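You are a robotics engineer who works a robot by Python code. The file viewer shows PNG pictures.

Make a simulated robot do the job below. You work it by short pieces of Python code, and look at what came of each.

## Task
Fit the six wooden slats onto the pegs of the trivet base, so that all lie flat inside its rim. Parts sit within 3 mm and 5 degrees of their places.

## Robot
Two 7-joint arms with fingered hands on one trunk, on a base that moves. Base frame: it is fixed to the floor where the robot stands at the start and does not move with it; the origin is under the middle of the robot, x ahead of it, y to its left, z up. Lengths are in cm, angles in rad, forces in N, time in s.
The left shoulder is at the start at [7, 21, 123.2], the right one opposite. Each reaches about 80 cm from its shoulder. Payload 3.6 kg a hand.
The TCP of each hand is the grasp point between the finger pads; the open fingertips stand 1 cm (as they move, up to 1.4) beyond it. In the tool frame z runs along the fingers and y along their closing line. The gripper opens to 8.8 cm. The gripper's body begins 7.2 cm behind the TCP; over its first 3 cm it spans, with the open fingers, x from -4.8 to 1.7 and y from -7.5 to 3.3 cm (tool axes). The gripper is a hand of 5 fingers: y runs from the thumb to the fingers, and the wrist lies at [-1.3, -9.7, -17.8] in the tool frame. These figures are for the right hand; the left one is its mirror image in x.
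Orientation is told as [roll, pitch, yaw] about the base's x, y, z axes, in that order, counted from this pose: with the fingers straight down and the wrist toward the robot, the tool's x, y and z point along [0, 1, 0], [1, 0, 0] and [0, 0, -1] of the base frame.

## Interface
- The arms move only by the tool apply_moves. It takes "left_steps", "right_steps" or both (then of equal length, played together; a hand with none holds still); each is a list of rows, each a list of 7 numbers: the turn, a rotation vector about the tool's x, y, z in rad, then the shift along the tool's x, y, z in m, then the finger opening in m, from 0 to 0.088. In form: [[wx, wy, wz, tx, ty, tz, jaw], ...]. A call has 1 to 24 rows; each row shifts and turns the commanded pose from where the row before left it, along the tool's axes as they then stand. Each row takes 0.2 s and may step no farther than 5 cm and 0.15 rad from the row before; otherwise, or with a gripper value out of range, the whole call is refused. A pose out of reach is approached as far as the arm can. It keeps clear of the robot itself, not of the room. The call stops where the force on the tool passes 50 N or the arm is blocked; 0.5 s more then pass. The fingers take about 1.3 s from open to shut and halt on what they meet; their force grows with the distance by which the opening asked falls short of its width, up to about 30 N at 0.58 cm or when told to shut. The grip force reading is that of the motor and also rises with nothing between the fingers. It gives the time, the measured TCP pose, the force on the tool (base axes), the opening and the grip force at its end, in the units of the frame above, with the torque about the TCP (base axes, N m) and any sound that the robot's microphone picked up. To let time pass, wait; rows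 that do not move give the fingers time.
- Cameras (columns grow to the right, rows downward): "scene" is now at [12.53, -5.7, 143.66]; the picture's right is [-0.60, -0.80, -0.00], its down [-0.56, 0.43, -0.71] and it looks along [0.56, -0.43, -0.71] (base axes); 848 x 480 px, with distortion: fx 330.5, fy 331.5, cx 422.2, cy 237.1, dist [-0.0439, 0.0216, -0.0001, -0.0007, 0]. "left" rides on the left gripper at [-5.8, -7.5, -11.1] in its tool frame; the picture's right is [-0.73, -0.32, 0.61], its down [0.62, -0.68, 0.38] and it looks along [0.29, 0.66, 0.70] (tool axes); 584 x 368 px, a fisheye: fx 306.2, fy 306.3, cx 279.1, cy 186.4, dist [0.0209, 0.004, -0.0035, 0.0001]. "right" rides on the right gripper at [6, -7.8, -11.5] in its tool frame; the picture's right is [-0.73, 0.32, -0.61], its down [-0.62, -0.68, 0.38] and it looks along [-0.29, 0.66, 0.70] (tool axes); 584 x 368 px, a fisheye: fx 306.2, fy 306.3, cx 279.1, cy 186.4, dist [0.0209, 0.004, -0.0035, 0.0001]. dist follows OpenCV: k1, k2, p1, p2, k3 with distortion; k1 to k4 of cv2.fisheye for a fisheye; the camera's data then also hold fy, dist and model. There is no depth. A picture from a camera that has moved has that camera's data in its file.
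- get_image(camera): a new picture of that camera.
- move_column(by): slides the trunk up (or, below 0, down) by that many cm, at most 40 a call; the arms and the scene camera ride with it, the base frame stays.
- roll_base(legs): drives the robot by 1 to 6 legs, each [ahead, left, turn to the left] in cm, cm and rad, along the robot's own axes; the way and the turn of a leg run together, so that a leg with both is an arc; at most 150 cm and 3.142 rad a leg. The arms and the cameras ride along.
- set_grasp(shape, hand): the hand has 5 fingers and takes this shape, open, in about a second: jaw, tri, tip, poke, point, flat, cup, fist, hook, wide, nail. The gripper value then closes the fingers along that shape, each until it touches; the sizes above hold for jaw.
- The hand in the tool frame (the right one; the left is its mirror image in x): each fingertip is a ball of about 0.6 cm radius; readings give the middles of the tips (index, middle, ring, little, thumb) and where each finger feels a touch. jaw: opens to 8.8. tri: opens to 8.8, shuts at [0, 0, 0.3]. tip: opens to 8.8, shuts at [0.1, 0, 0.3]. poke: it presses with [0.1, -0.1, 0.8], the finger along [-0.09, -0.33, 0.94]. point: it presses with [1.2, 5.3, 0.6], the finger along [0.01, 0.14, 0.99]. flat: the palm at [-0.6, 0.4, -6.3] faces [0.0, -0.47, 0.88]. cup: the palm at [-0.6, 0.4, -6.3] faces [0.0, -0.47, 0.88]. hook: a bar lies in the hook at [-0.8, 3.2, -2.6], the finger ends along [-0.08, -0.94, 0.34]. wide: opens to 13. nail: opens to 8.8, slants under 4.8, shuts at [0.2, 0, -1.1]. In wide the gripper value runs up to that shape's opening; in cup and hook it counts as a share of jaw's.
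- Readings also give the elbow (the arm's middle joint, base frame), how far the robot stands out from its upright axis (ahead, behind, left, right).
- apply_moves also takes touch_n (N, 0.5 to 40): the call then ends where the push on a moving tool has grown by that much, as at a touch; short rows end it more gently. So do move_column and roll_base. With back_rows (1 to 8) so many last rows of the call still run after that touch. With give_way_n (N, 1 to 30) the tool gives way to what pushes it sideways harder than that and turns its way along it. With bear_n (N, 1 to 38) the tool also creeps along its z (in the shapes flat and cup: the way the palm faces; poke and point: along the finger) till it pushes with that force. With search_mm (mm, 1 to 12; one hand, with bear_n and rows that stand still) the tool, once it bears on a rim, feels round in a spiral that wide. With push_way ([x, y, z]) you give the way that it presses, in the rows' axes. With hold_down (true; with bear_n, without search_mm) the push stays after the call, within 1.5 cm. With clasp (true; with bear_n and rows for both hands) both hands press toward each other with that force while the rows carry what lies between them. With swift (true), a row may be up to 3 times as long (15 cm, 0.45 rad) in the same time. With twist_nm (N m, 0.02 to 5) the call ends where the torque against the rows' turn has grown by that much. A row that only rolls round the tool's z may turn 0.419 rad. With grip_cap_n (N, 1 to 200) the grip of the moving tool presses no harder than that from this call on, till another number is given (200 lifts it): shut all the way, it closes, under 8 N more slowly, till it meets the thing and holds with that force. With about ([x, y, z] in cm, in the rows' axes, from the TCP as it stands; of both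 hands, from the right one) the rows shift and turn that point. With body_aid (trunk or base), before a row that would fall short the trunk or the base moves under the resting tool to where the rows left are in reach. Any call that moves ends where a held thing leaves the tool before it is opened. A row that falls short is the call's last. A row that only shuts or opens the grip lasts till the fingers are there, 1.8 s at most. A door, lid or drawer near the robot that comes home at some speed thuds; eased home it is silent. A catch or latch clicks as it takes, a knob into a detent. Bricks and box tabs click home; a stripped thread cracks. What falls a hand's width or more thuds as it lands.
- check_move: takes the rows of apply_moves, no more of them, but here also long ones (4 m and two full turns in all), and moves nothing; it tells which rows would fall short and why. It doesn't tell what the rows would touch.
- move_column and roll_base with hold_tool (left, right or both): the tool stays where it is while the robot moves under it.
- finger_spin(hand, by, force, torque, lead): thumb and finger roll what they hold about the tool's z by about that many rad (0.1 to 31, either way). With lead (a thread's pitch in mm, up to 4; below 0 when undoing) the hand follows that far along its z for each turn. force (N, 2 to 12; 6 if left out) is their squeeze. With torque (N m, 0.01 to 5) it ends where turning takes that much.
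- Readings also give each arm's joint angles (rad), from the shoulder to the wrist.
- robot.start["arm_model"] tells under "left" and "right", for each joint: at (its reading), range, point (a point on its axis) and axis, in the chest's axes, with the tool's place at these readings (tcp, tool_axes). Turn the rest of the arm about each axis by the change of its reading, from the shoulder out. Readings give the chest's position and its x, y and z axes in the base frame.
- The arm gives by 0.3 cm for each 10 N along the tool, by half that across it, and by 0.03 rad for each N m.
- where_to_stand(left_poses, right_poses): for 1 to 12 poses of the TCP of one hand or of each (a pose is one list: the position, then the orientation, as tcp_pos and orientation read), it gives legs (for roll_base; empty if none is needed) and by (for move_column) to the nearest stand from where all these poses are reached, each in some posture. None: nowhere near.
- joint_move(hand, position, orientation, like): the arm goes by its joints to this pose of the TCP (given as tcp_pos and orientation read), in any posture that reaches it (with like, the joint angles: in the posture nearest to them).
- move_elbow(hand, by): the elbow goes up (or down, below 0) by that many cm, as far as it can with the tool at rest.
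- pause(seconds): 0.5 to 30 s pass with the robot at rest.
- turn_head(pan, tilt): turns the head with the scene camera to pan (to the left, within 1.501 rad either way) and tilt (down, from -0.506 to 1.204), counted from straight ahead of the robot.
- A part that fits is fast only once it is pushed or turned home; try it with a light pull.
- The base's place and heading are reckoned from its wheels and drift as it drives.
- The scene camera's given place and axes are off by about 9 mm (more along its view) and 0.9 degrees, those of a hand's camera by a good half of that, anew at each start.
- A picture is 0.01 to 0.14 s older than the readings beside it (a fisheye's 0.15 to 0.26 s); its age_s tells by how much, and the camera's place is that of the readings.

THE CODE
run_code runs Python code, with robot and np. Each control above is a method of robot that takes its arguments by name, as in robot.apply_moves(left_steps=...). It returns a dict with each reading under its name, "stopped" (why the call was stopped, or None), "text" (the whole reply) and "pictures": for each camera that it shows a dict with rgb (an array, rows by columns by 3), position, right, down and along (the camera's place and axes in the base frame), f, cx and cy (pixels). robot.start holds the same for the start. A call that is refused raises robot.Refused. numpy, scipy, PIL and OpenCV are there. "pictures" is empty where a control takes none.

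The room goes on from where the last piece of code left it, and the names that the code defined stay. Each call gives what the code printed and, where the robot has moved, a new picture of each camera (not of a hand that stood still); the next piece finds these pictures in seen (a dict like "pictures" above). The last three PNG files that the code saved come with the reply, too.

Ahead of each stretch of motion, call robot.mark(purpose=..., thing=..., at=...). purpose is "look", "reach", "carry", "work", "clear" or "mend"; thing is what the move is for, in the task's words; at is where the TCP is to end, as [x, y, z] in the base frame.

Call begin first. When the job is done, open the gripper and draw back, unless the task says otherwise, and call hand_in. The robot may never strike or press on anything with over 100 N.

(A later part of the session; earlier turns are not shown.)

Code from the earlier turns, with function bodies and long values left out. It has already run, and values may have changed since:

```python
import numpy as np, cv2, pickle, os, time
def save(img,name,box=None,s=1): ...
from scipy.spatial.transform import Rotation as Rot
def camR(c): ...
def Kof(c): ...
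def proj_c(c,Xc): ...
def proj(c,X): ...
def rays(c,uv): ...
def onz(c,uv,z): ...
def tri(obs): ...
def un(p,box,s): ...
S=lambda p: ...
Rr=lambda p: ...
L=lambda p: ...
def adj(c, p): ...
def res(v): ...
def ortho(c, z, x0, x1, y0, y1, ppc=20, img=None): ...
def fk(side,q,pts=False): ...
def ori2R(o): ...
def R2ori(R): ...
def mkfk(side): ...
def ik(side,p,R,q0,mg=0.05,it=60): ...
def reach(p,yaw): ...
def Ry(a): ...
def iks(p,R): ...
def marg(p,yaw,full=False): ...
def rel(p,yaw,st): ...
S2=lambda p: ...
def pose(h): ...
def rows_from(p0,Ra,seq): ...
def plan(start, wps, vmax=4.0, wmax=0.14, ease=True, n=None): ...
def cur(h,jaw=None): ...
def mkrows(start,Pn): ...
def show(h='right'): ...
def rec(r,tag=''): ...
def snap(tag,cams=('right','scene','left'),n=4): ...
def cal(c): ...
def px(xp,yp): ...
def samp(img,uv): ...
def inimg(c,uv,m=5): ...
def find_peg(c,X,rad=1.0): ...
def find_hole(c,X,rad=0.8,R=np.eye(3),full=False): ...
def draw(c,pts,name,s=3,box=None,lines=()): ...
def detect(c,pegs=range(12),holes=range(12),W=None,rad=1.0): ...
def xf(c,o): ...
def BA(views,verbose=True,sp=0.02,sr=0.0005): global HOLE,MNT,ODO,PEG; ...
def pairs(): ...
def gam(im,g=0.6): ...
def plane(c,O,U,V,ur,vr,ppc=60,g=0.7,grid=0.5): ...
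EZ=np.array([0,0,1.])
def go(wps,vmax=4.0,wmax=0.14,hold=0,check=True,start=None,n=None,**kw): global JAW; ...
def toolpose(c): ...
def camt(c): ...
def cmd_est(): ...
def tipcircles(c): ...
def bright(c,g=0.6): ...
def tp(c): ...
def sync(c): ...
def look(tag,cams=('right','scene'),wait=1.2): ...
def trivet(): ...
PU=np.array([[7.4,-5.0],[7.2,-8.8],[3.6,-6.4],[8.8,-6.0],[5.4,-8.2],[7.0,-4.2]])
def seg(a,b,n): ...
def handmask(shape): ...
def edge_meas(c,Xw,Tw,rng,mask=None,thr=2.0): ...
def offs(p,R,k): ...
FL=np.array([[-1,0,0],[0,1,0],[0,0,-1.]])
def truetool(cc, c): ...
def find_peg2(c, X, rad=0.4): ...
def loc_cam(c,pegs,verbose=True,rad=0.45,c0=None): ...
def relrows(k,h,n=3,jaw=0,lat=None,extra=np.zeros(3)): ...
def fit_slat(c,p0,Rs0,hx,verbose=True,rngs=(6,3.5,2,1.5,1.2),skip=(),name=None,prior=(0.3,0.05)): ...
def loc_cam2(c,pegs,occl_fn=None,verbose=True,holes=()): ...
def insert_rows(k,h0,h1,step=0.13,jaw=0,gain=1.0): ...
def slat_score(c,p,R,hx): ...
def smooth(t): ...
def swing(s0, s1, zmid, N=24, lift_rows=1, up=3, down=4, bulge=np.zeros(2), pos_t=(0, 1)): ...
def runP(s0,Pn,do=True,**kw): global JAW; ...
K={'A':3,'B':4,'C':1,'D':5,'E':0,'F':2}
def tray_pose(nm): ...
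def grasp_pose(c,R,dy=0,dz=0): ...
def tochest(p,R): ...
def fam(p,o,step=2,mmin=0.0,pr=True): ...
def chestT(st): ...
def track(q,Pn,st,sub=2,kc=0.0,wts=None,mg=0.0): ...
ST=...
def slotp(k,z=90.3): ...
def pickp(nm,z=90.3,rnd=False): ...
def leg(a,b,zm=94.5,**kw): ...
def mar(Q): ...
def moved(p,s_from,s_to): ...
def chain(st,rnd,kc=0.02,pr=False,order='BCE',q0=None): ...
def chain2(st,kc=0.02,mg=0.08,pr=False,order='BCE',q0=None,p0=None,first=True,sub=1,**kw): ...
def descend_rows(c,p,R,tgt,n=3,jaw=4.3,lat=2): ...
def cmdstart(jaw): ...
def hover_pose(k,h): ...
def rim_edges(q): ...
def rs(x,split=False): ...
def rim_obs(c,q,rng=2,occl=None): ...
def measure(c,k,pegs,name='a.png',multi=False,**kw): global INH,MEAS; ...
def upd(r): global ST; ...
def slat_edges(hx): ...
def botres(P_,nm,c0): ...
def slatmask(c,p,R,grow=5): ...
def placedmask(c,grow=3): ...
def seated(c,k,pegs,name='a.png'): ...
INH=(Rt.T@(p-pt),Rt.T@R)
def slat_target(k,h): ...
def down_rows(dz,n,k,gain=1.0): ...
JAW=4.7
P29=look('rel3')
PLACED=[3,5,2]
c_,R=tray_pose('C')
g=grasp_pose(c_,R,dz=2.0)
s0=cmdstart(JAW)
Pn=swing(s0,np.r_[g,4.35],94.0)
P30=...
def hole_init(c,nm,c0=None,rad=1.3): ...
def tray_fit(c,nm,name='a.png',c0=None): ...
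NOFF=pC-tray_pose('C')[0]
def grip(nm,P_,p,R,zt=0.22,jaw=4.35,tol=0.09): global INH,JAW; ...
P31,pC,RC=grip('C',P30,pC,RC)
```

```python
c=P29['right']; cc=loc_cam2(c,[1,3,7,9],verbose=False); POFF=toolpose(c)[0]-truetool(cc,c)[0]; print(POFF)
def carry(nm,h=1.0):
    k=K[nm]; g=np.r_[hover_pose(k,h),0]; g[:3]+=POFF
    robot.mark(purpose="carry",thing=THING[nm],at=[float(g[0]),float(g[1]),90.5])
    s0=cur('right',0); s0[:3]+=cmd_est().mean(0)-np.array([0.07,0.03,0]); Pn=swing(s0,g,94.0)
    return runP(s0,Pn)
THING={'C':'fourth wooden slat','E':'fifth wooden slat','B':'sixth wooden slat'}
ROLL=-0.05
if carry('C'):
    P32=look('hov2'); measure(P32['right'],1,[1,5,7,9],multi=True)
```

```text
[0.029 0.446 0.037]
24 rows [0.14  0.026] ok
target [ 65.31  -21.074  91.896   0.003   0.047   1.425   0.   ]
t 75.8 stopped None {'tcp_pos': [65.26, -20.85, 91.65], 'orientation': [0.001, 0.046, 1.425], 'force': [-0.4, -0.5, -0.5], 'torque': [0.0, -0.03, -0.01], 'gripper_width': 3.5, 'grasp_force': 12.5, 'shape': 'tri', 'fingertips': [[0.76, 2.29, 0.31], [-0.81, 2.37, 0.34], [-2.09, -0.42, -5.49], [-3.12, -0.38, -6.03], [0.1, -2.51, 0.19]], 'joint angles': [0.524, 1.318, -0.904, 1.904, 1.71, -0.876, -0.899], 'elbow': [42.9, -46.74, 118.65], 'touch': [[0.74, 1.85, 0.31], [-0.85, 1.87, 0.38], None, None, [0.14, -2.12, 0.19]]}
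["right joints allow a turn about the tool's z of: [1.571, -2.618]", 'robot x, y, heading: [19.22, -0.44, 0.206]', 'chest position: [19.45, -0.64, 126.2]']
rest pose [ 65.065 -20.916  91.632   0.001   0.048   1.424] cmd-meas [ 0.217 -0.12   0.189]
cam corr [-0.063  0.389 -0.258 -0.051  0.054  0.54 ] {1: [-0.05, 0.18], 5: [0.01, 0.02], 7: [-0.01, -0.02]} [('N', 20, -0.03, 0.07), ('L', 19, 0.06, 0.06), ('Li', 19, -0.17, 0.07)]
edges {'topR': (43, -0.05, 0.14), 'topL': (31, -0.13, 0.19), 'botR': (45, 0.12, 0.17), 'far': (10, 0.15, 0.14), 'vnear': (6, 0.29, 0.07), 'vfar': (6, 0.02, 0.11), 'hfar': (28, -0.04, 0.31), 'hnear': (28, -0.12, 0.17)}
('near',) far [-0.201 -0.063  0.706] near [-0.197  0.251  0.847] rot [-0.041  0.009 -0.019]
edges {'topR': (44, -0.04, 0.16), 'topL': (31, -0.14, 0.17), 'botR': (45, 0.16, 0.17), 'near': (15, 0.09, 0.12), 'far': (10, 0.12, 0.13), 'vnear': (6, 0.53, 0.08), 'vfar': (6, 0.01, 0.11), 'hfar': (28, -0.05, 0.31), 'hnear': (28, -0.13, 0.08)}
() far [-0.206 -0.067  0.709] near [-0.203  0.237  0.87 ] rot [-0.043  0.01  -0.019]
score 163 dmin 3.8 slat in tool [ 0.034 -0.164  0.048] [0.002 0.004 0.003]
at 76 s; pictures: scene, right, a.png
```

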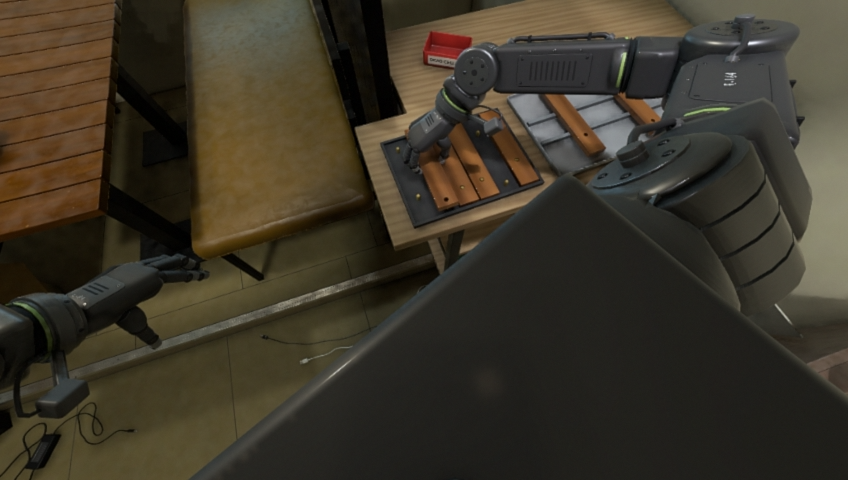

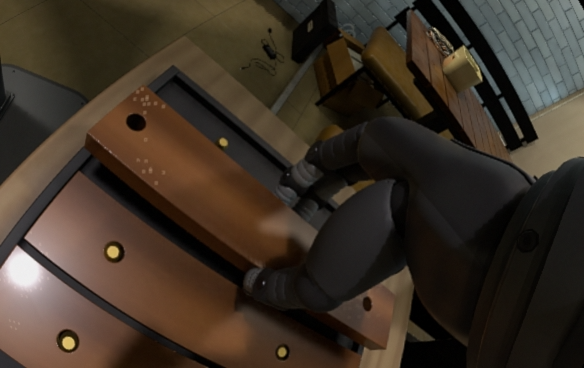

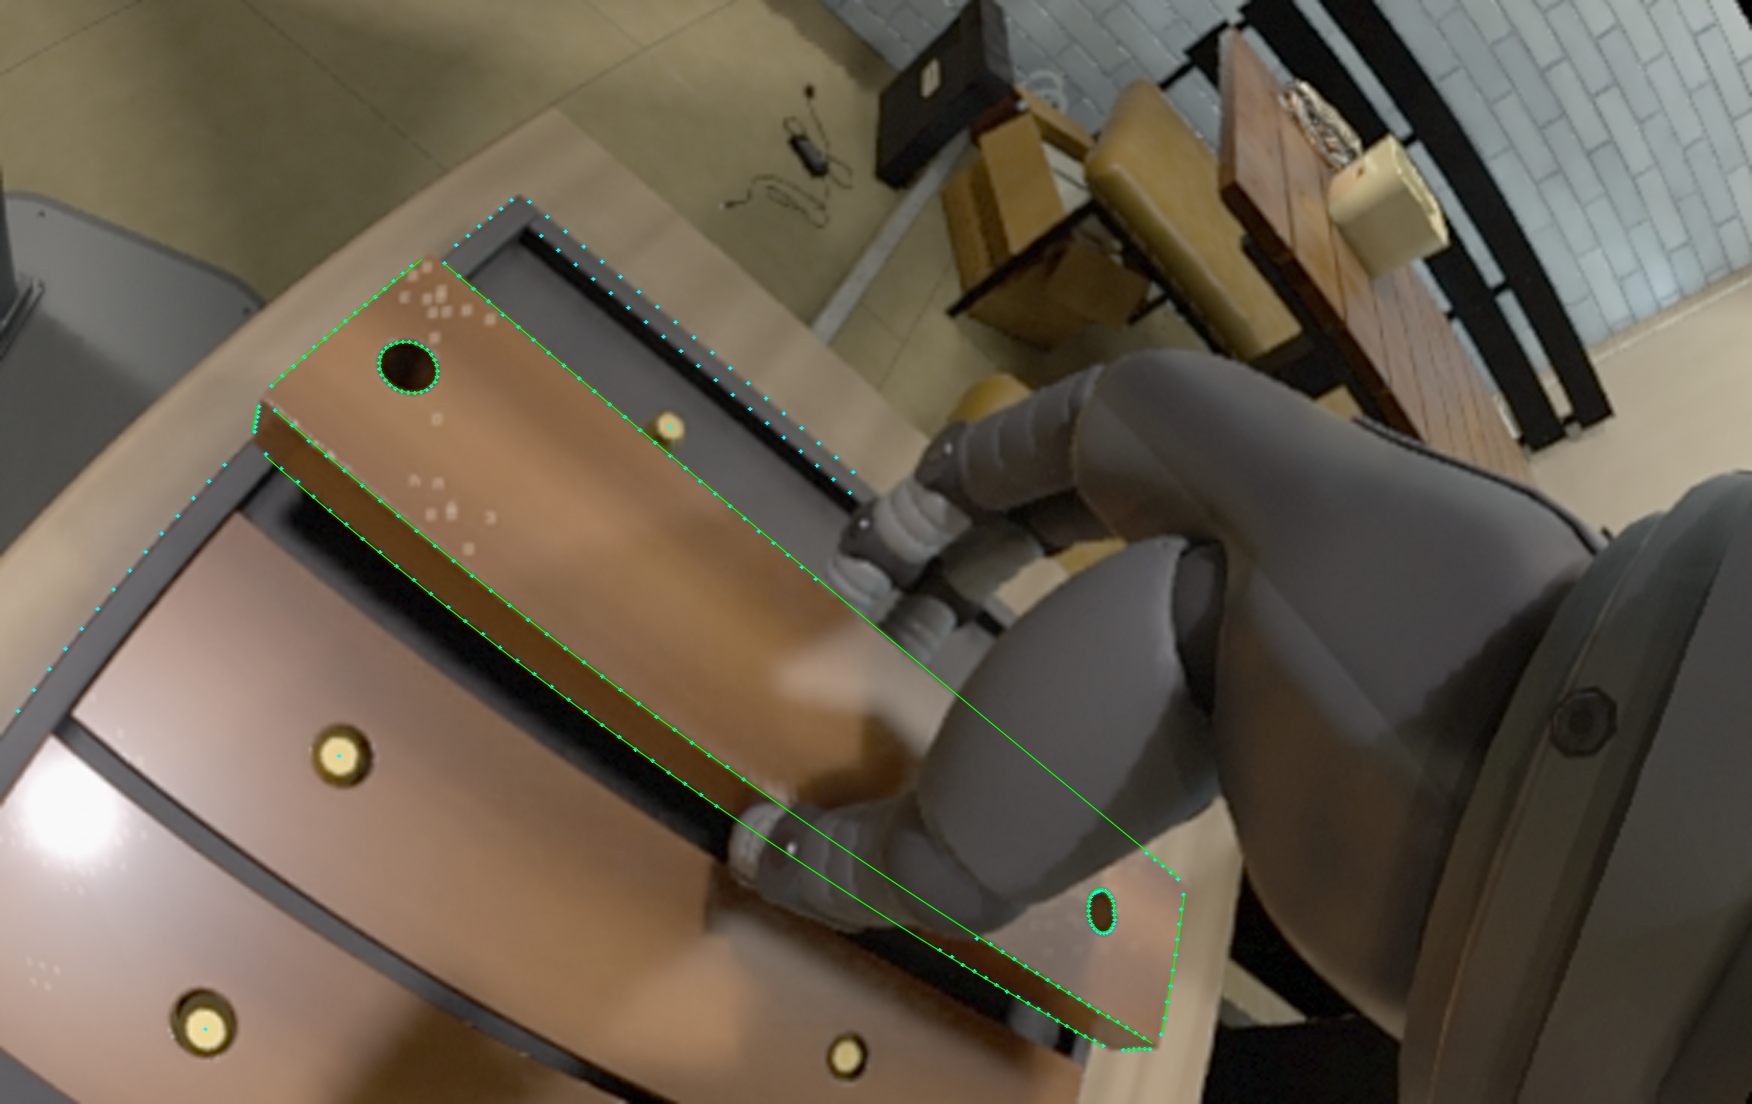

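```python
measure(P32['right'],1,[1,4,5,7],name=None)
rows=relrows(1,0.22,n=2,lat=1)
r=upd(robot.apply_moves(right_steps=rows)); show()
P33=look('low2'); measure(P33['right'],1,[1,4,5,7],multi=True)
```

```text
cam corr [-0.065  0.374 -0.261 -0.068  0.062  0.475] {1: [0.01, 0.28], 4: [0.02, -0.11], 5: [-0.0, 0.08], 7: [-0.07, -0.02]} [('N', 20, 0.01, 0.09), ('L', 19, 0.04, 0.06), ('Li', 19, -0.16, 0.05)]
edges {'topR': (43, -0.05, 0.14), 'topL': (31, -0.13, 0.19), 'botR': (45, 0.12, 0.17), 'far': (10, 0.15, 0.14), 'vnear': (6, 0.29, 0.07), 'vfar': (6, 0.02, 0.11), 'hfar': (28, -0.04, 0.31), 'hnear': (28, -0.12, 0.17)}
('near',) far [-0.205 -0.053  0.72 ] near [-0.201  0.252  0.847] rot [-0.042  0.008 -0.019]
edges {'topR': (44, -0.04, 0.16), 'topL': (31, -0.14, 0.17), 'botR': (45, 0.16, 0.17), 'near': (15, 0.09, 0.12), 'far': (10, 0.12, 0.13), 'vnear': (6, 0.53, 0.08), 'vfar': (6, 0.01, 0.11), 'hfar': (28, -0.05, 0.31), 'hnear': (28, -0.13, 0.08)}
() far [-0.211 -0.057  0.724] near [-0.207  0.237  0.869] rot [-0.043  0.01  -0.018]
score 163 dmin 3.9 slat in tool [ 0.034 -0.164  0.048] [0.002 0.004 0.003]
move [ 0.193 -0.066 -0.57 ] [ 0.007 -0.01  -0.018]
t 76.6 stopped None {'tcp_pos': [65.45, -20.99, 91.14], 'orientation': [-0.003, 0.058, 1.443], 'force': [-0.3, 0.4, -0.8], 'torque': [0.03, 0.01, -0.01], 'gripper_width': 3.5, 'grasp_force': 12.0, 'shape': 'tri', 'fingertips': [[0.76, 2.29, 0.31], [-0.81, 2.37, 0.34], [-2.09, -0.42, -5.49], [-3.12, -0.38, -6.03], [0.1, -2.51, 0.19]], 'joint angles': [0.525, 1.302, -0.908, 1.885, 1.698, -0.89, -0.92], 'elbow': [43.08, -46.64, 118.39], 'touch': [[0.78, 1.86, 0.31], [-0.77, 1.95, 0.32], None, None, [0.08, -2.05, 0.09]]}
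["right joints allow a turn about the tool's z of: [1.571, -2.618]", 'robot x, y, heading: [19.22, -0.44, 0.206]', 'chest position: [19.47, -0.64, 126.2]']
rest pose [ 65.326 -21.041  91.016  -0.      0.058   1.441] cmd-meas [ 0.12  -0.115  0.247]
cam corr [-0.033  0.312 -0.413 -0.051  0.053  0.006] {1: [-0.02, 0.12], 4: [0.03, -0.08], 5: [0.01, 0.11], 7: [-0.05, -0.04]} [('N', 21, -0.03, 0.1), ('L', 19, 0.05, 0.05), ('Li', 19, -0.13, 0.07)]
edges {'topR': (44, -0.02, 0.14), 'topL': (31, -0.11, 0.25), 'botR': (45, 0.1, 0.17), 'far': (9, 0.22, 0.21), 'vnear': (6, 0.34, 0.14), 'vfar': (6, -0.04, 0.11), 'hfar': (28, -0.01, 0.29), 'hnear': (28, -0.05, 0.19)}
('near',) far [ 0.041 -0.023  0.323] near [ 0.041 -0.069  0.336] rot [-0.051  0.001  0.003]
score 160 dmin 0.9 slat in tool [ 0.035 -0.155  0.065] [0.006 0.002 0.001]
at 77 s; pictures: scene, right, a.png
```

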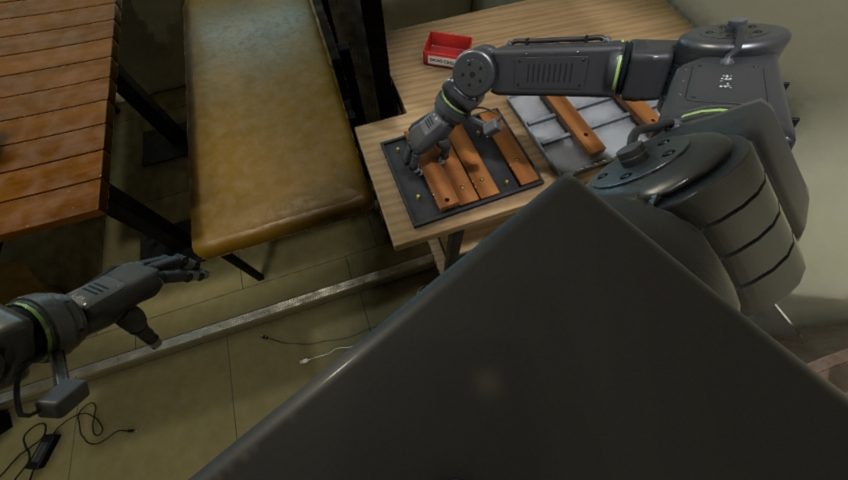

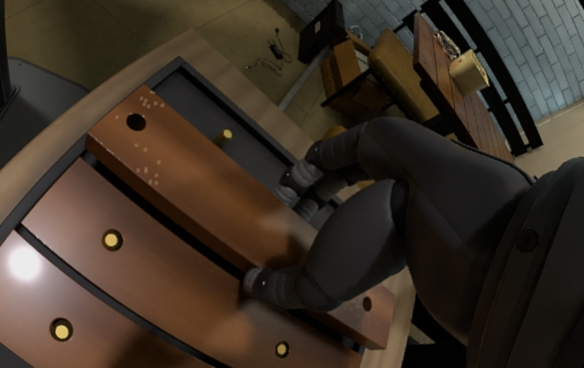

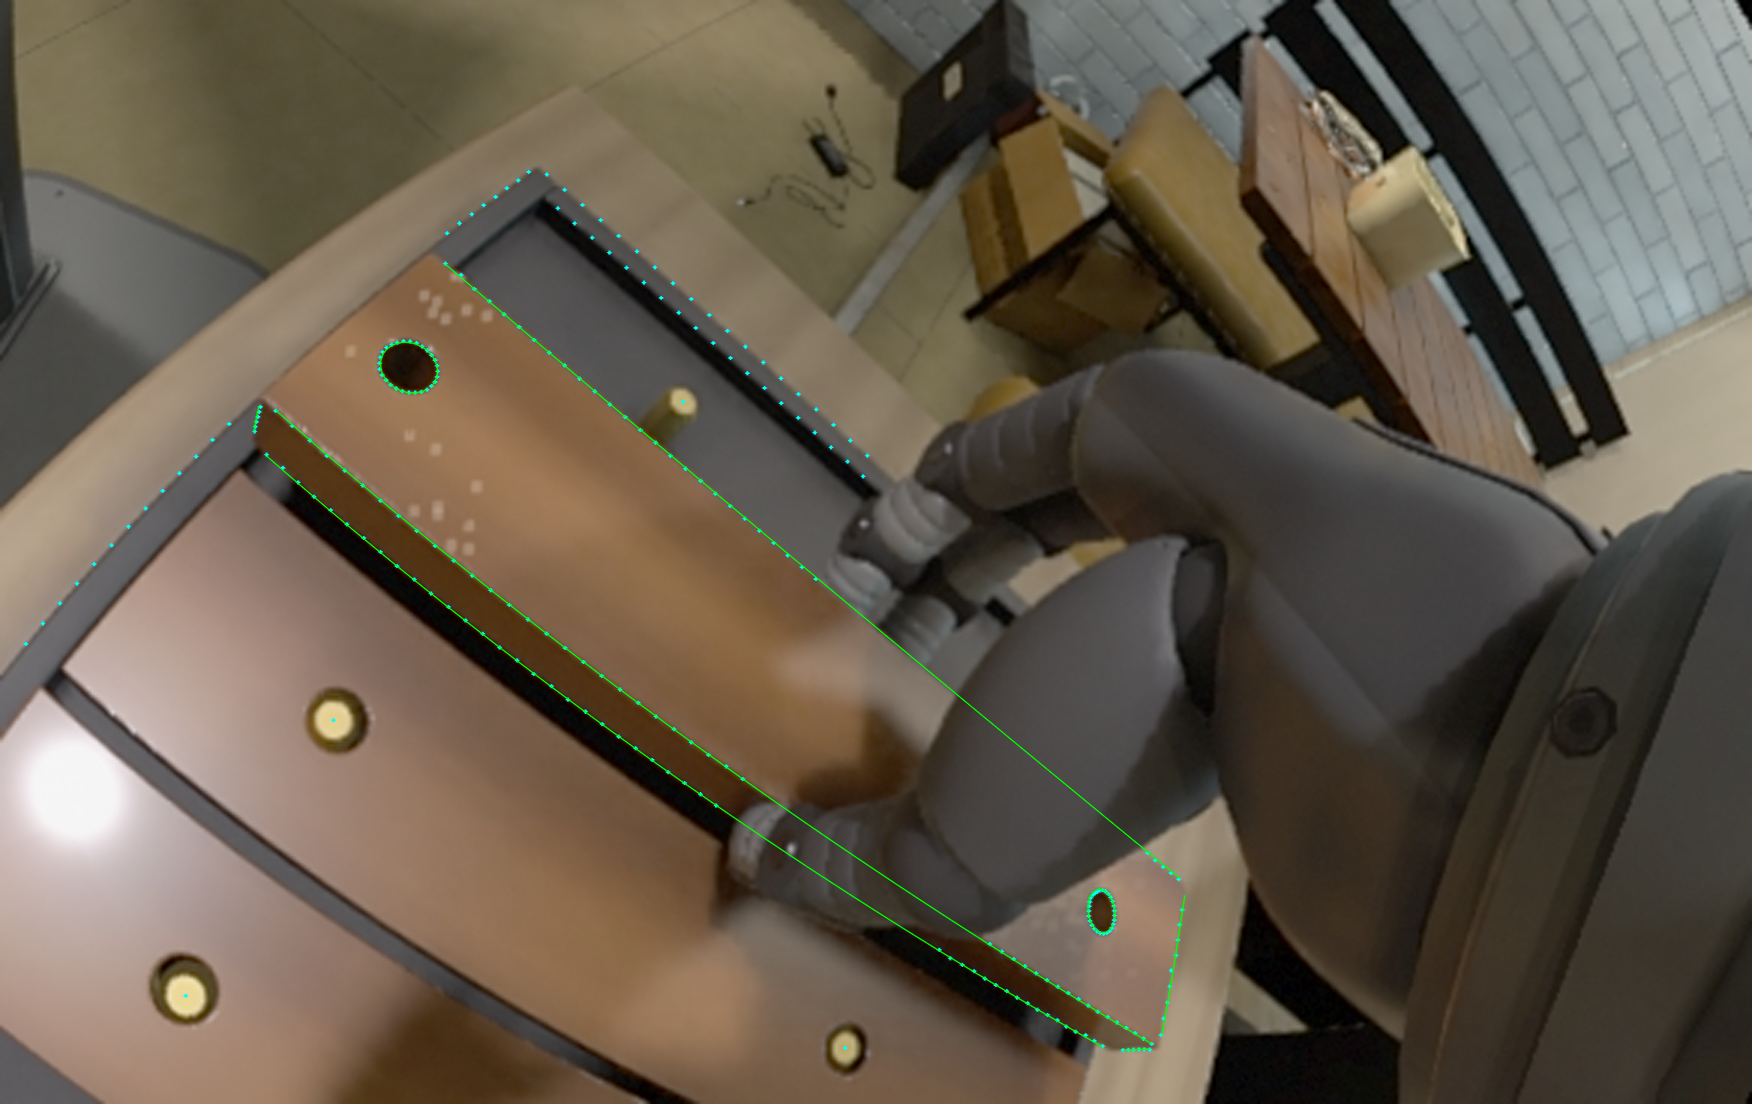

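```python
def put(nm,pegs,dz,gain=0.8,emin=0.16):
    global JAW,PLACED
    k=K[nm]; r=upd(robot.apply_moves(right_steps=down_rows(dz,6,k,gain),touch_n=8)); show()
    Pi=look('in'+nm); o=measure(Pi['right'],k,pegs,multi=True,name='b.png')
    if o[:,2].max()<-emin and np.abs(o[:,:2]).max()<0.11:
        robot.mark(purpose="clear",thing=THING[nm],at=[float(ST['right_tcp_pos'][0]),float(ST['right_tcp_pos'][1]),94.0])
        r=upd(robot.apply_moves(right_steps=[[0,0,0,0,0,0,0.047]])); JAW=4.7; show()
        Pr=look('rel'+nm); PLACED=PLACED+[k]; seated(Pr['right'],k,pegs); return Pr
    print('NOT released'); return Pi
P34=put('C',[1,4,5,7],0.88)
```

```text
corr [-0.033  0.033  0.   ] [-0.001 -0.001  0.002]
t 78.0 stopped None {'tcp_pos': [65.41, -20.93, 90.83], 'orientation': [-0.005, 0.059, 1.442], 'force': [-0.6, -0.6, 6.1], 'torque': [-0.19, 0.04, 0.0], 'gripper_width': 3.57, 'grasp_force': 11.8, 'shape': 'tri', 'fingertips': [[0.76, 2.29, 0.31], [-0.81, 2.37, 0.34], [-2.09, -0.42, -5.49], [-3.12, -0.38, -6.03], [0.1, -2.51, 0.19]], 'joint angles': [0.522, 1.29, -0.911, 1.873, 1.689, -0.887, -0.925], 'elbow': [43.35, -46.86, 117.85], 'touch': [[0.79, 1.95, 0.29], [-0.75, 1.82, 0.27], None, None, [0.27, -2.38, 0.5]]}
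["right joints allow a turn about the tool's z of: [1.571, -2.793]", 'robot x, y, heading: [19.22, -0.44, 0.206]', 'chest position: [19.49, -0.47, 126.19]']
rest pose [ 65.332 -20.938  90.592  -0.001   0.059   1.441] cmd-meas [ 0.075 -0.121 -0.229]
cam corr [-0.14   0.46  -0.275 -0.059  0.039  0.082] {1: [-0.03, 0.1], 4: [0.01, -0.01], 5: [-0.02, 0.03], 7: [0.01, -0.02]} [('N', 27, -0.02, 0.09), ('L', 19, 0.05, 0.05), ('Li', 19, -0.15, 0.07)]
edges {'topR': (43, -0.03, 0.15), 'topL': (31, -0.12, 0.25), 'botR': (45, 0.25, 0.16), 'far': (10, 0.27, 0.19), 'vnear': (6, 0.16, 0.22), 'vfar': (6, -0.02, 0.09), 'hfar': (28, -0.02, 0.25), 'hnear': (28, -0.09, 0.33)}
('near',) far [ 0.065 -0.031 -0.323] near [ 0.065  0.023 -0.31 ] rot [-0.051  0.001 -0.003]
edges {'topR': (43, -0.03, 0.14), 'topL': (31, -0.15, 0.21), 'botR': (45, 0.32, 0.17), 'near': (16, 0.07, 0.1), 'far': (10, 0.16, 0.19), 'vnear': (6, 0.47, 0.19), 'vfar': (6, -0.03, 0.08), 'hfar': (28, -0.03, 0.24), 'hnear': (28, -0.16, 0.26)}
() far [ 0.06  -0.037 -0.32 ] near [ 0.06   0.    -0.275] rot [-0.053  0.003 -0.002]
score 146 dmin 5.2 slat in tool [ 0.055 -0.172  0.05 ] [ 0.006  0.004 -0.003]
t 80.5 stopped None {'tcp_pos': [65.41, -20.98, 90.82], 'orientation': [-0.002, 0.058, 1.444], 'force': [0.2, 0.6, -0.1], 'torque': [0.01, -0.01, 0.03], 'gripper_width': 4.67, 'grasp_force': 0.1, 'shape': 'tri', 'fingertips': [[0.79, 2.93, 0.26], [-0.64, 2.89, 0.26], [-2.15, -0.57, -4.73], [-3.08, -0.64, -5.33], [-0.03, -3.13, 0.36]], 'joint angles': [0.518, 1.293, -0.909, 1.873, 1.693, -0.885, -0.929], 'elbow': [42.82, -46.48, 117.94], 'mean force': [0.03, 0.33, -0.11], 'touch': [None, None, None, None, [0.19, -3.43, 0.98]]}
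["right joints allow a turn about the tool's z of: [1.571, -2.793]", 'robot x, y, heading: [19.22, -0.44, 0.206]', 'chest position: [19.51, -0.62, 126.19]']
rest pose [ 65.375 -21.069  90.646   0.001   0.059   1.442] cmd-meas [ 0.058 -0.019 -0.3  ]
cam corr [-0.208  0.367 -0.18  -0.141  0.12   0.058] {1: [0.03, 0.05], 4: [0.02, -0.06], 5: [-0.04, 0.06], 7: [-0.04, -0.03]} [('N', 35, 0.0, 0.07), ('L', 19, 0.09, 0.05), ('Li', 19, -0.15, 0.07)]
edges {'topR': (45, 0.0, 0.13), 'topL': (39, -0.0, 0.12), 'near': (16, 0.0, 0.07), 'far': (10, 0.0, 0.12)}
slot 2 far [ 0.07   0.037 -1.365] near [ 0.07   0.017 -1.336] rot [-0.005  0.002  0.001]
at 80 s; pictures: scene, right, b.png, a.png
```

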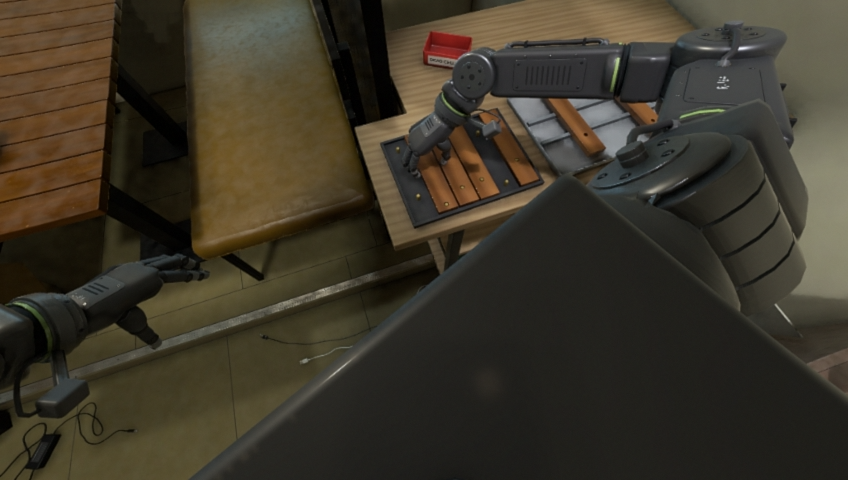

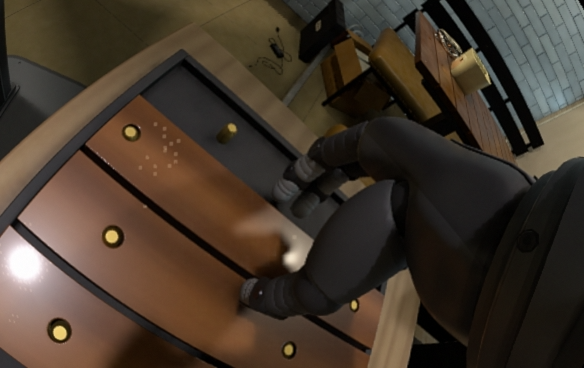

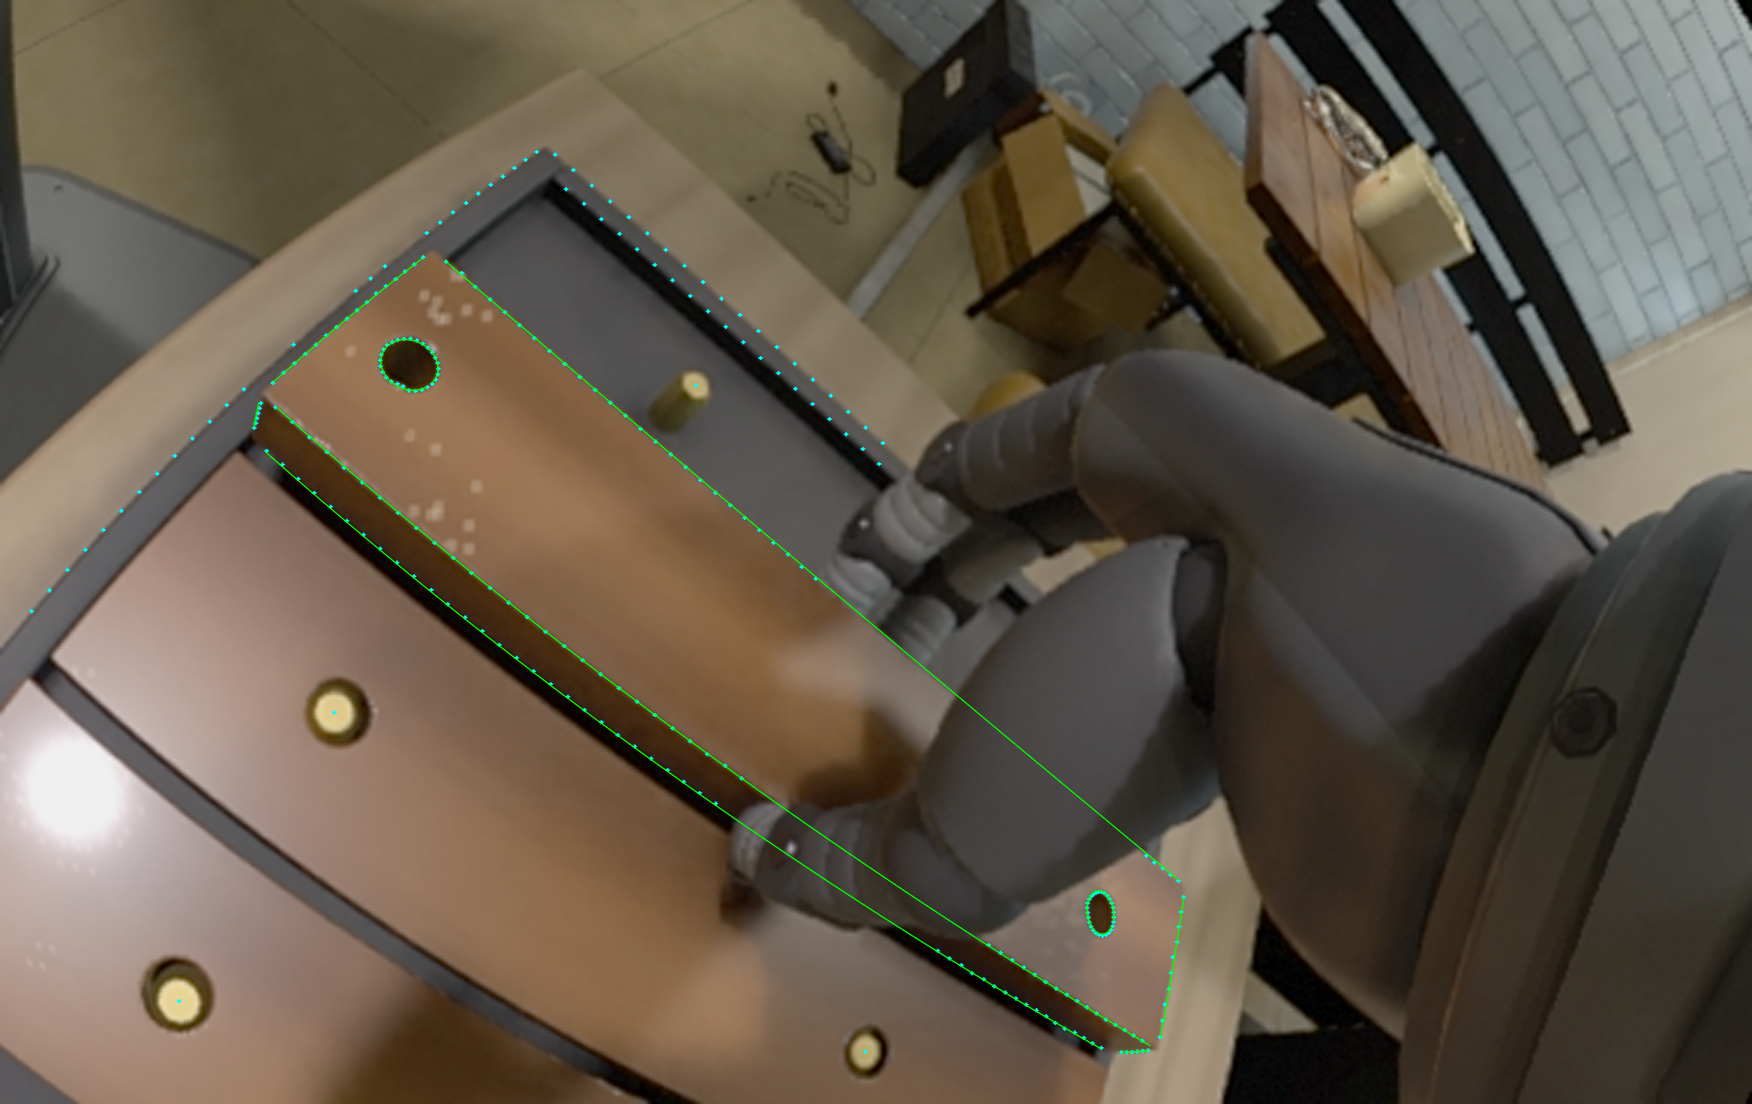

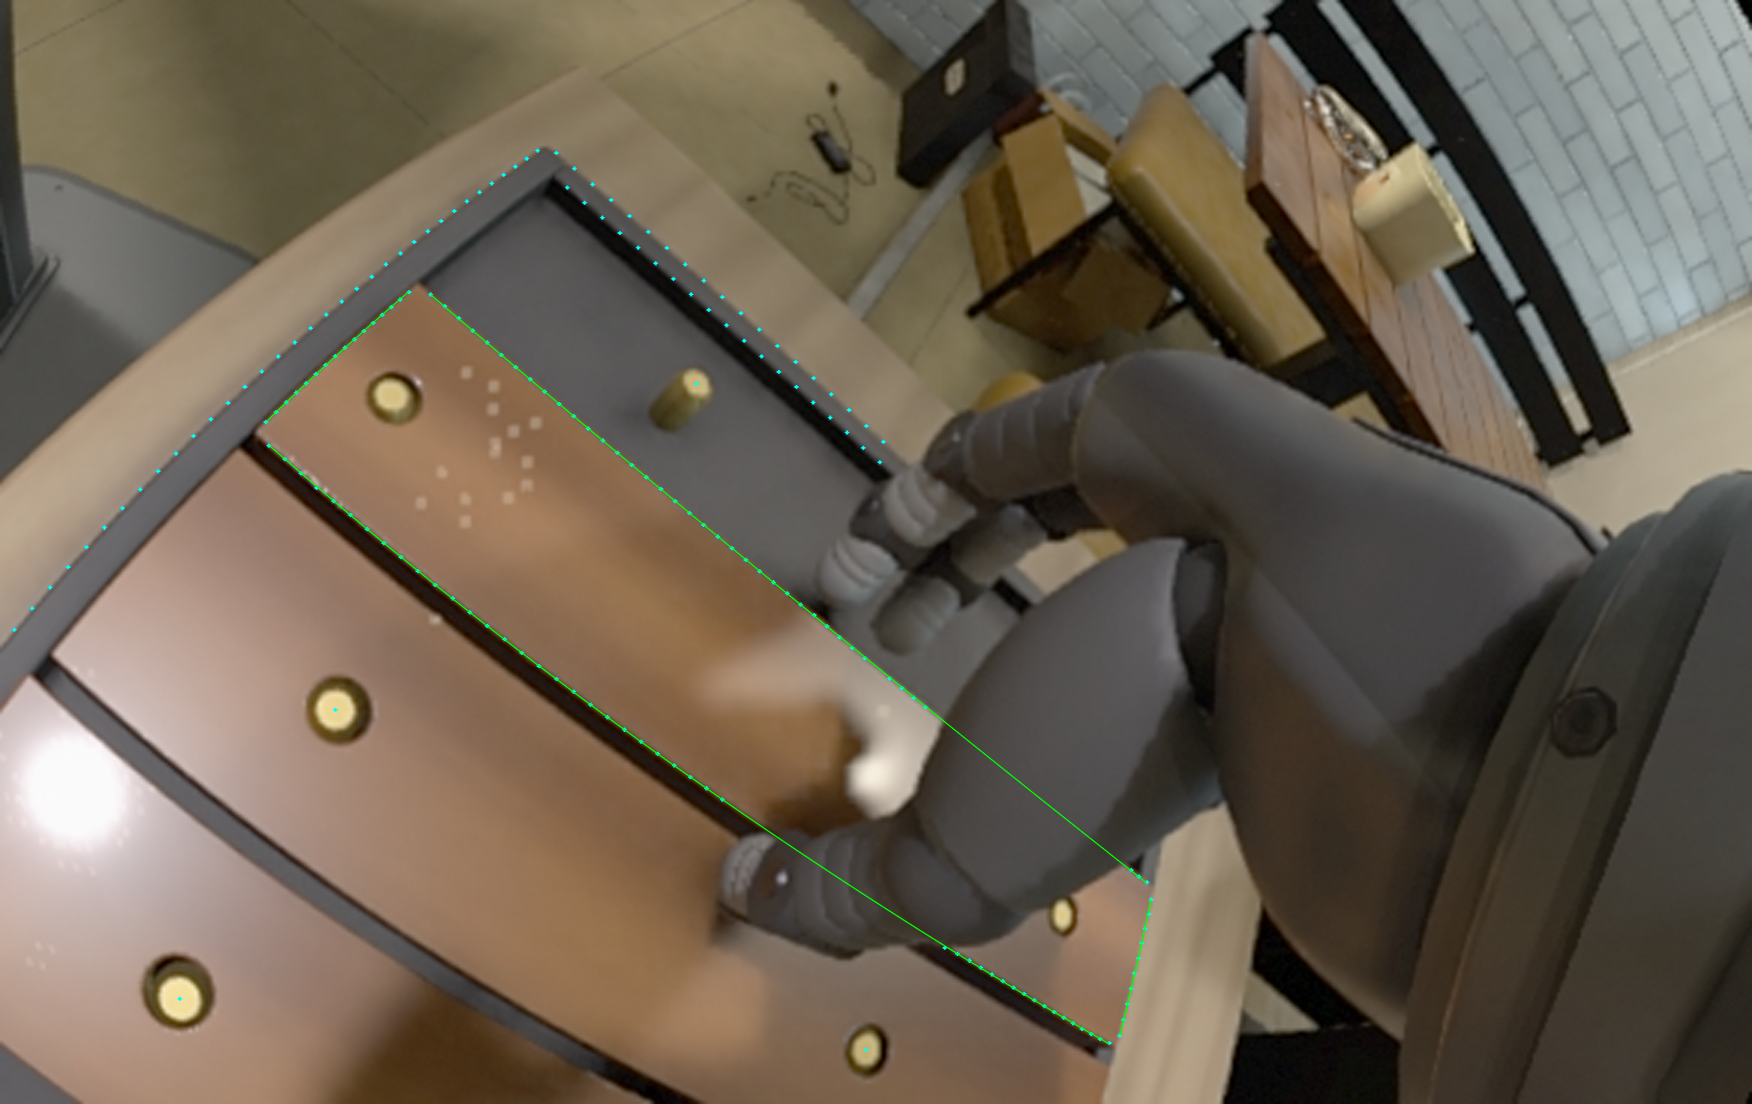

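```python
def fetch(nm):
    c_,R=tray_pose(nm); g=grasp_pose(c_+NOFF,R,dz=2.0)
    robot.mark(purpose="reach",thing=THING[nm],at=[float(g[0]),float(g[1]),90.6])
    s0=cur('right',JAW); s0[:3]+=cmd_est().mean(0)-np.array([-0.15,-0.05,0]); Pn=swing(s0,np.r_[g,4.35],94.0)
    if runP(s0,Pn):
        P_=look('hov'+nm); return (P_,)+tray_fit(P_['right'],nm,c0=hole_init(P_['right'],nm,(c_+NOFF,R),0.9))
def grip(nm,P_,p,R,zt=0.25,jaw=4.35):
    global JAW,INH
    rows=descend_rows(P_['right'],p,R,(0,-0.14,zt),lat=1,jaw=jaw); ck=robot.check_move(right_steps=rows)['text']
    if not ck.startswith('every row'): print(ck); return
    r=upd(robot.apply_moves(right_steps=rows,touch_n=5)); show()
    Pa=look('at'+nm); p,R=tray_fit(Pa['right'],nm,c0=hole_init(Pa['right'],nm,(p,R),0.6),name='b.png'); pt,Rt=toolpose(Pa['right']); e=Rt.T@(p-pt)-[0,-0.14,zt]; print('off',e)
    if r['stopped'] or np.abs(e).max()>0.4: return Pa,p,R
    dz=e[2]-0.1
    rows=([[0,0,0,0,0,float(dz)/100,jaw/100]] if abs(dz)>0.11 else [])+[[0,0,0,0,0,0,0.0]]
    r=upd(robot.apply_moves(right_steps=rows,grip_cap_n=12)); JAW=0; show()
    Pg=look('grip'+nm); p,R=tray_fit(Pg['right'],nm,c0=(p,R)); pt,Rt=toolpose(Pg['right']); INH=(Rt.T@(p-pt),Rt.T@R); return Pg,p,R
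P35,pE,RE=fetch('E')
```

```text
24 rows [0.141 0.032] ok
target [ 60.551 -70.173  92.63    0.      0.     -1.646   4.35 ]
t 85.8 stopped None {'tcp_pos': [60.4, -70.31, 92.35], 'orientation': [0.005, 0.008, -1.645], 'force': [0.0, 0.1, -0.4], 'torque': [0.0, 0.02, 0.01], 'gripper_width': 4.25, 'grasp_force': 0.1, 'shape': 'tri', 'fingertips': [[0.64, 2.68, 0.28], [-0.75, 2.63, 0.37], [-2.15, -0.57, -4.73], [-3.02, -0.73, -5.18], [0.06, -2.79, 0.29]], 'joint angles': [0.75, 1.646, -1.433, 1.201, 1.129, -0.942, 1.773], 'elbow': [37.35, -49.78, 126.0]}
["right joints allow a turn about the tool's z of: [0.698, -0.698]", 'robot x, y, heading: [19.22, -0.44, 0.206]', 'chest position: [19.55, -0.69, 126.19]']
rest pose [ 60.552 -70.151  92.358   0.003   0.009  -1.646] cmd-meas [-0.046 -0.089  0.054]
holes [array([ 53.166, -69.412,  90.43 ]), array([ 65.6 , -70.39,  90.43])]
edges {'topR': (46, 0.03, 0.22), 'topL': (40, -0.07, 0.17), 'botR': (47, 0.08, 0.19), 'near': (16, 0.01, 0.06), 'far': (10, 0.12, 0.08), 'vnear': (5, -0.49, 0.34), 'vfar': (6, -0.22, 0.67), 'hfar': (15, -0.2, 0.28), 'hnear': (28, -0.22, 0.22)}
E on tray [ 60.606 -70.009  90.432] [-0.002  0.001 -1.648] in tool [ 0.036 -0.129  1.927] [ 0.007 -0.006 -0.002]
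at 86 s; pictures: scene, right, a.png
```

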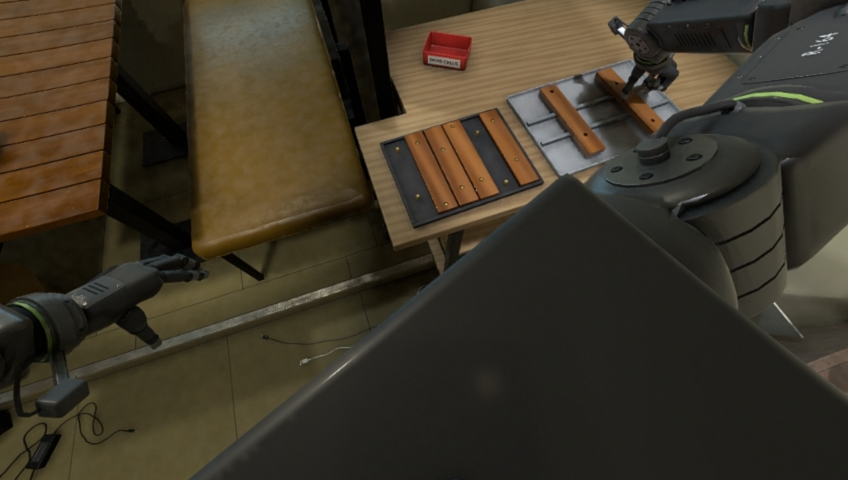

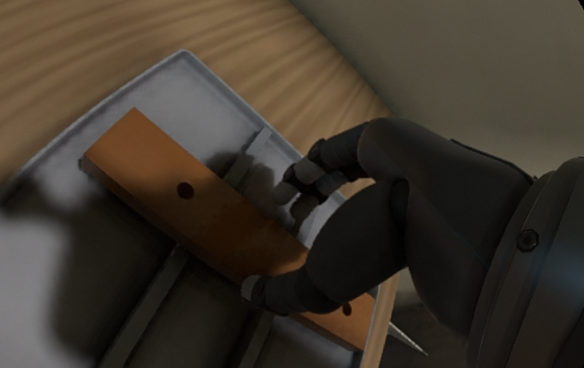

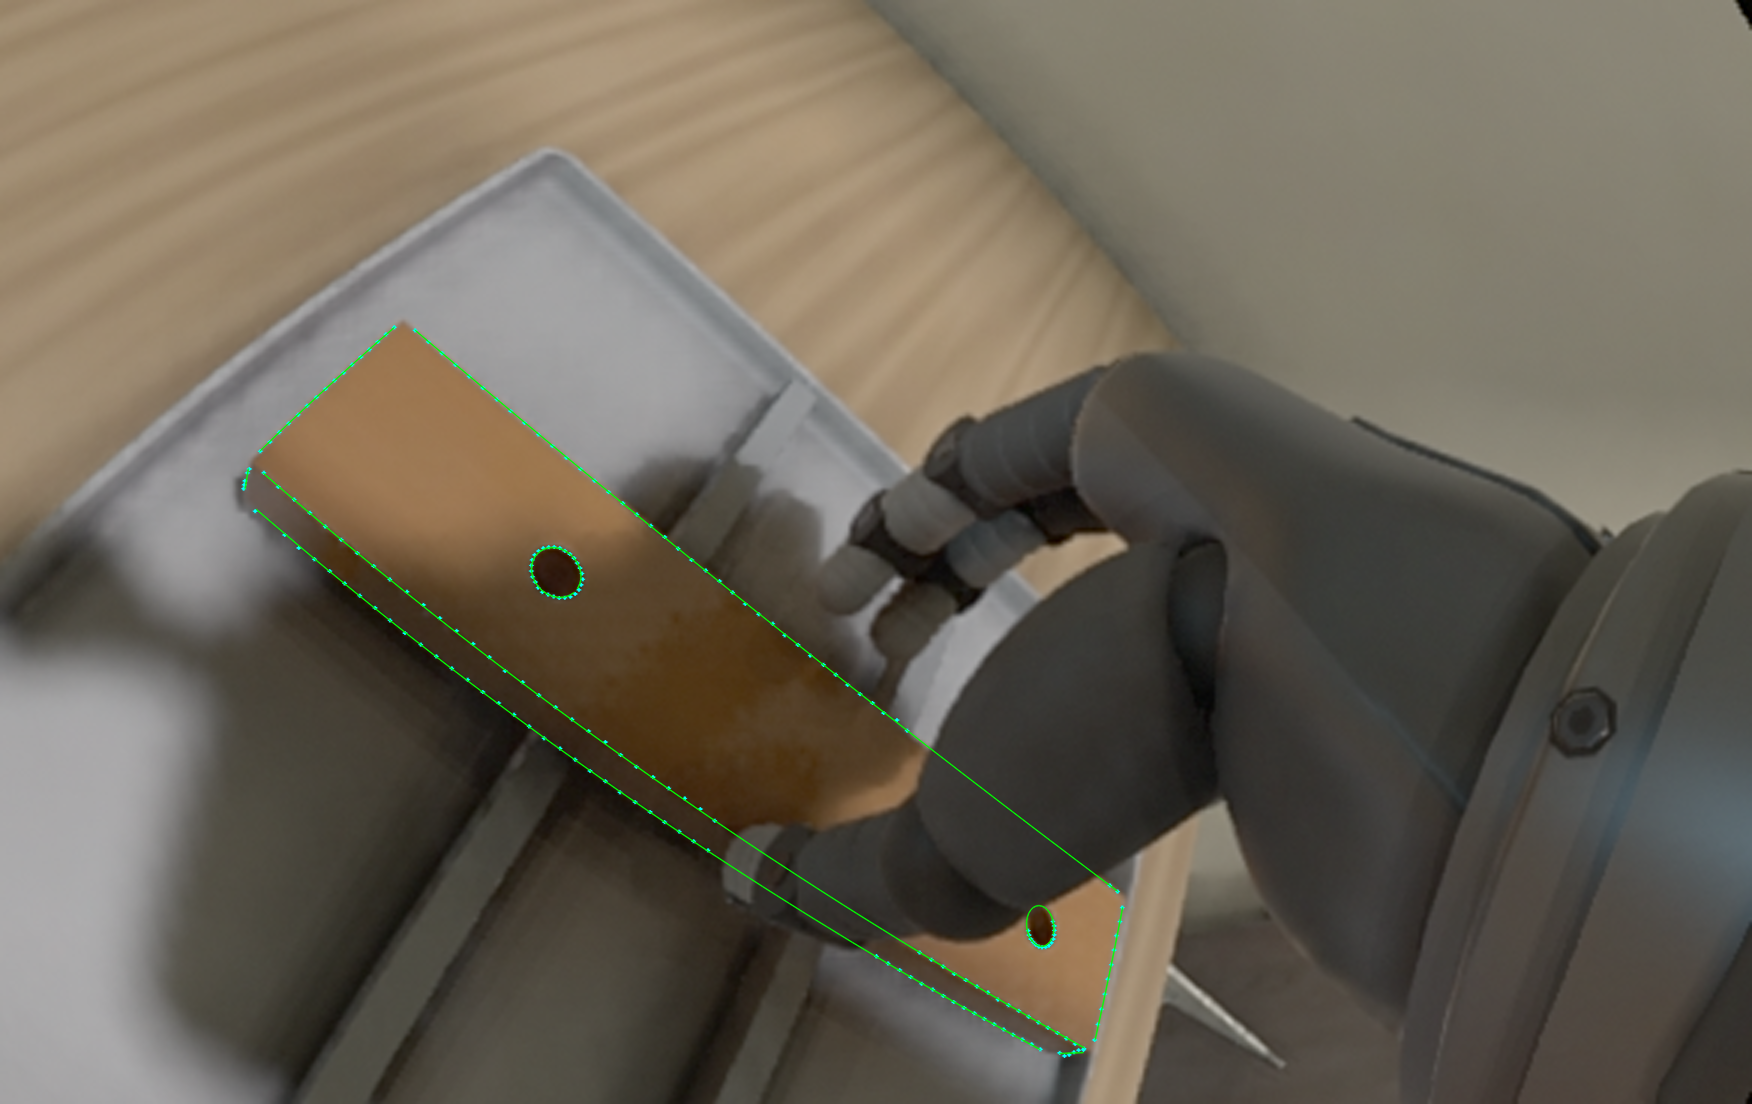

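```python
print(PLACED, ROLL, JAW, POFF)
P36,pE,RE=grip('E',P35,pE,RE)
print(INH)
```

```text
[3, 5, 2, 1] -0.05 4.35 [0.029 0.446 0.037]
move [ 0.043  0.002 -1.676] [-0.009 -0.003  0.002]
t 87.0 stopped None {'tcp_pos': [60.44, -70.33, 90.75], 'orientation': [0.001, 0.002, -1.646], 'force': [0.1, 0.3, -0.4], 'torque': [0.01, 0.01, 0.0], 'gripper_width': 4.26, 'grasp_force': 0.1, 'shape': 'tri', 'fingertips': [[0.64, 2.68, 0.28], [-0.75, 2.63, 0.37], [-2.15, -0.57, -4.73], [-3.02, -0.73, -5.18], [0.06, -2.79, 0.29]], 'joint angles': [0.731, 1.606, -1.449, 1.157, 1.121, -0.915, 1.794], 'elbow': [38.14, -49.48, 125.15]}
["right joints allow a turn about the tool's z of: [0.873, -0.698]", 'robot x, y, heading: [19.22, -0.44, 0.206]', 'chest position: [19.56, -0.7, 126.19]']
rest pose [ 60.549 -70.398  90.732   0.002   0.003  -1.647] cmd-meas [-0.006  0.147 -0.003]
holes [array([ 53.179, -69.5  ,  90.432]), array([ 65.506, -70.408,  90.432])]
edges {'topR': (45, 0.09, 0.29), 'topL': (32, -0.05, 0.3), 'botR': (45, 0.15, 0.27), 'near': (16, 0.06, 0.11), 'far': (10, 0.06, 0.41), 'vnear': (6, 0.05, 0.42), 'vfar': (6, -0.14, 0.28), 'hfar': (28, 0.01, 0.2), 'hnear': (28, -0.17, 0.23)}
E on tray [ 60.505 -70.102  90.36 ] [-0.003  0.001 -1.646] in tool [-0.068 -0.291  0.373] [ 0.002 -0.005  0.002]
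off [-0.068 -0.151  0.123]
t 88.2 stopped None {'tcp_pos': [60.47, -70.36, 90.71], 'orientation': [0.001, 0.002, -1.646], 'force': [0.1, -0.5, 0.7], 'torque': [0.03, -0.01, 0.01], 'gripper_width': 3.44, 'grasp_force': 11.5, 'shape': 'tri', 'fingertips': [[0.77, 2.26, 0.36], [-0.78, 2.27, 0.28], [-2.1, -0.58, -5.0], [-2.93, -0.65, -5.54], [0.03, -2.35, 0.21]], 'joint angles': [0.73, 1.604, -1.449, 1.154, 1.121, -0.913, 1.792], 'elbow': [38.23, -49.52, 124.94], 'mean force': [-0.23, 0.01, -0.04], 'touch': [[0.68, 1.97, 0.35], [-0.79, 1.89, 0.29], None, None, [0.0, -2.01, 0.17]]}
["right joints allow a turn about the tool's z of: [0.873, -0.698]", 'robot x, y, heading: [19.22, -0.44, 0.206]', 'chest position: [19.56, -0.71, 126.19]']
rest pose [ 60.579 -70.436  90.686   0.001   0.003  -1.647] cmd-meas [-0.063  0.214  0.037]
edges {'topR': (19, 0.05, 0.49), 'topL': (29, 0.02, 0.17), 'botR': (25, -0.2, 0.37), 'near': (12, -0.06, 0.64), 'vnear': (6, -0.76, 0.8), 'vfar': (3, -1.23, 1.09), 'hfar': (28, -0.1, 0.15), 'hnear': (12, 1.02, 0.63)}
E on tray [ 60.304 -70.044  90.732] [ 0.061 -0.003 -1.604] in tool [-0.304 -0.37  -0.045] [0.004 0.06  0.043]
(array([-0.304, -0.37 , -0.045]), array([[-0.997,  0.043, -0.06 ],
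       [ 0.043,  0.999, -0.003],
       [ 0.06 , -0.006, -0.998]]))
at 88 s; pictures: scene, right, b.png, a.png
```

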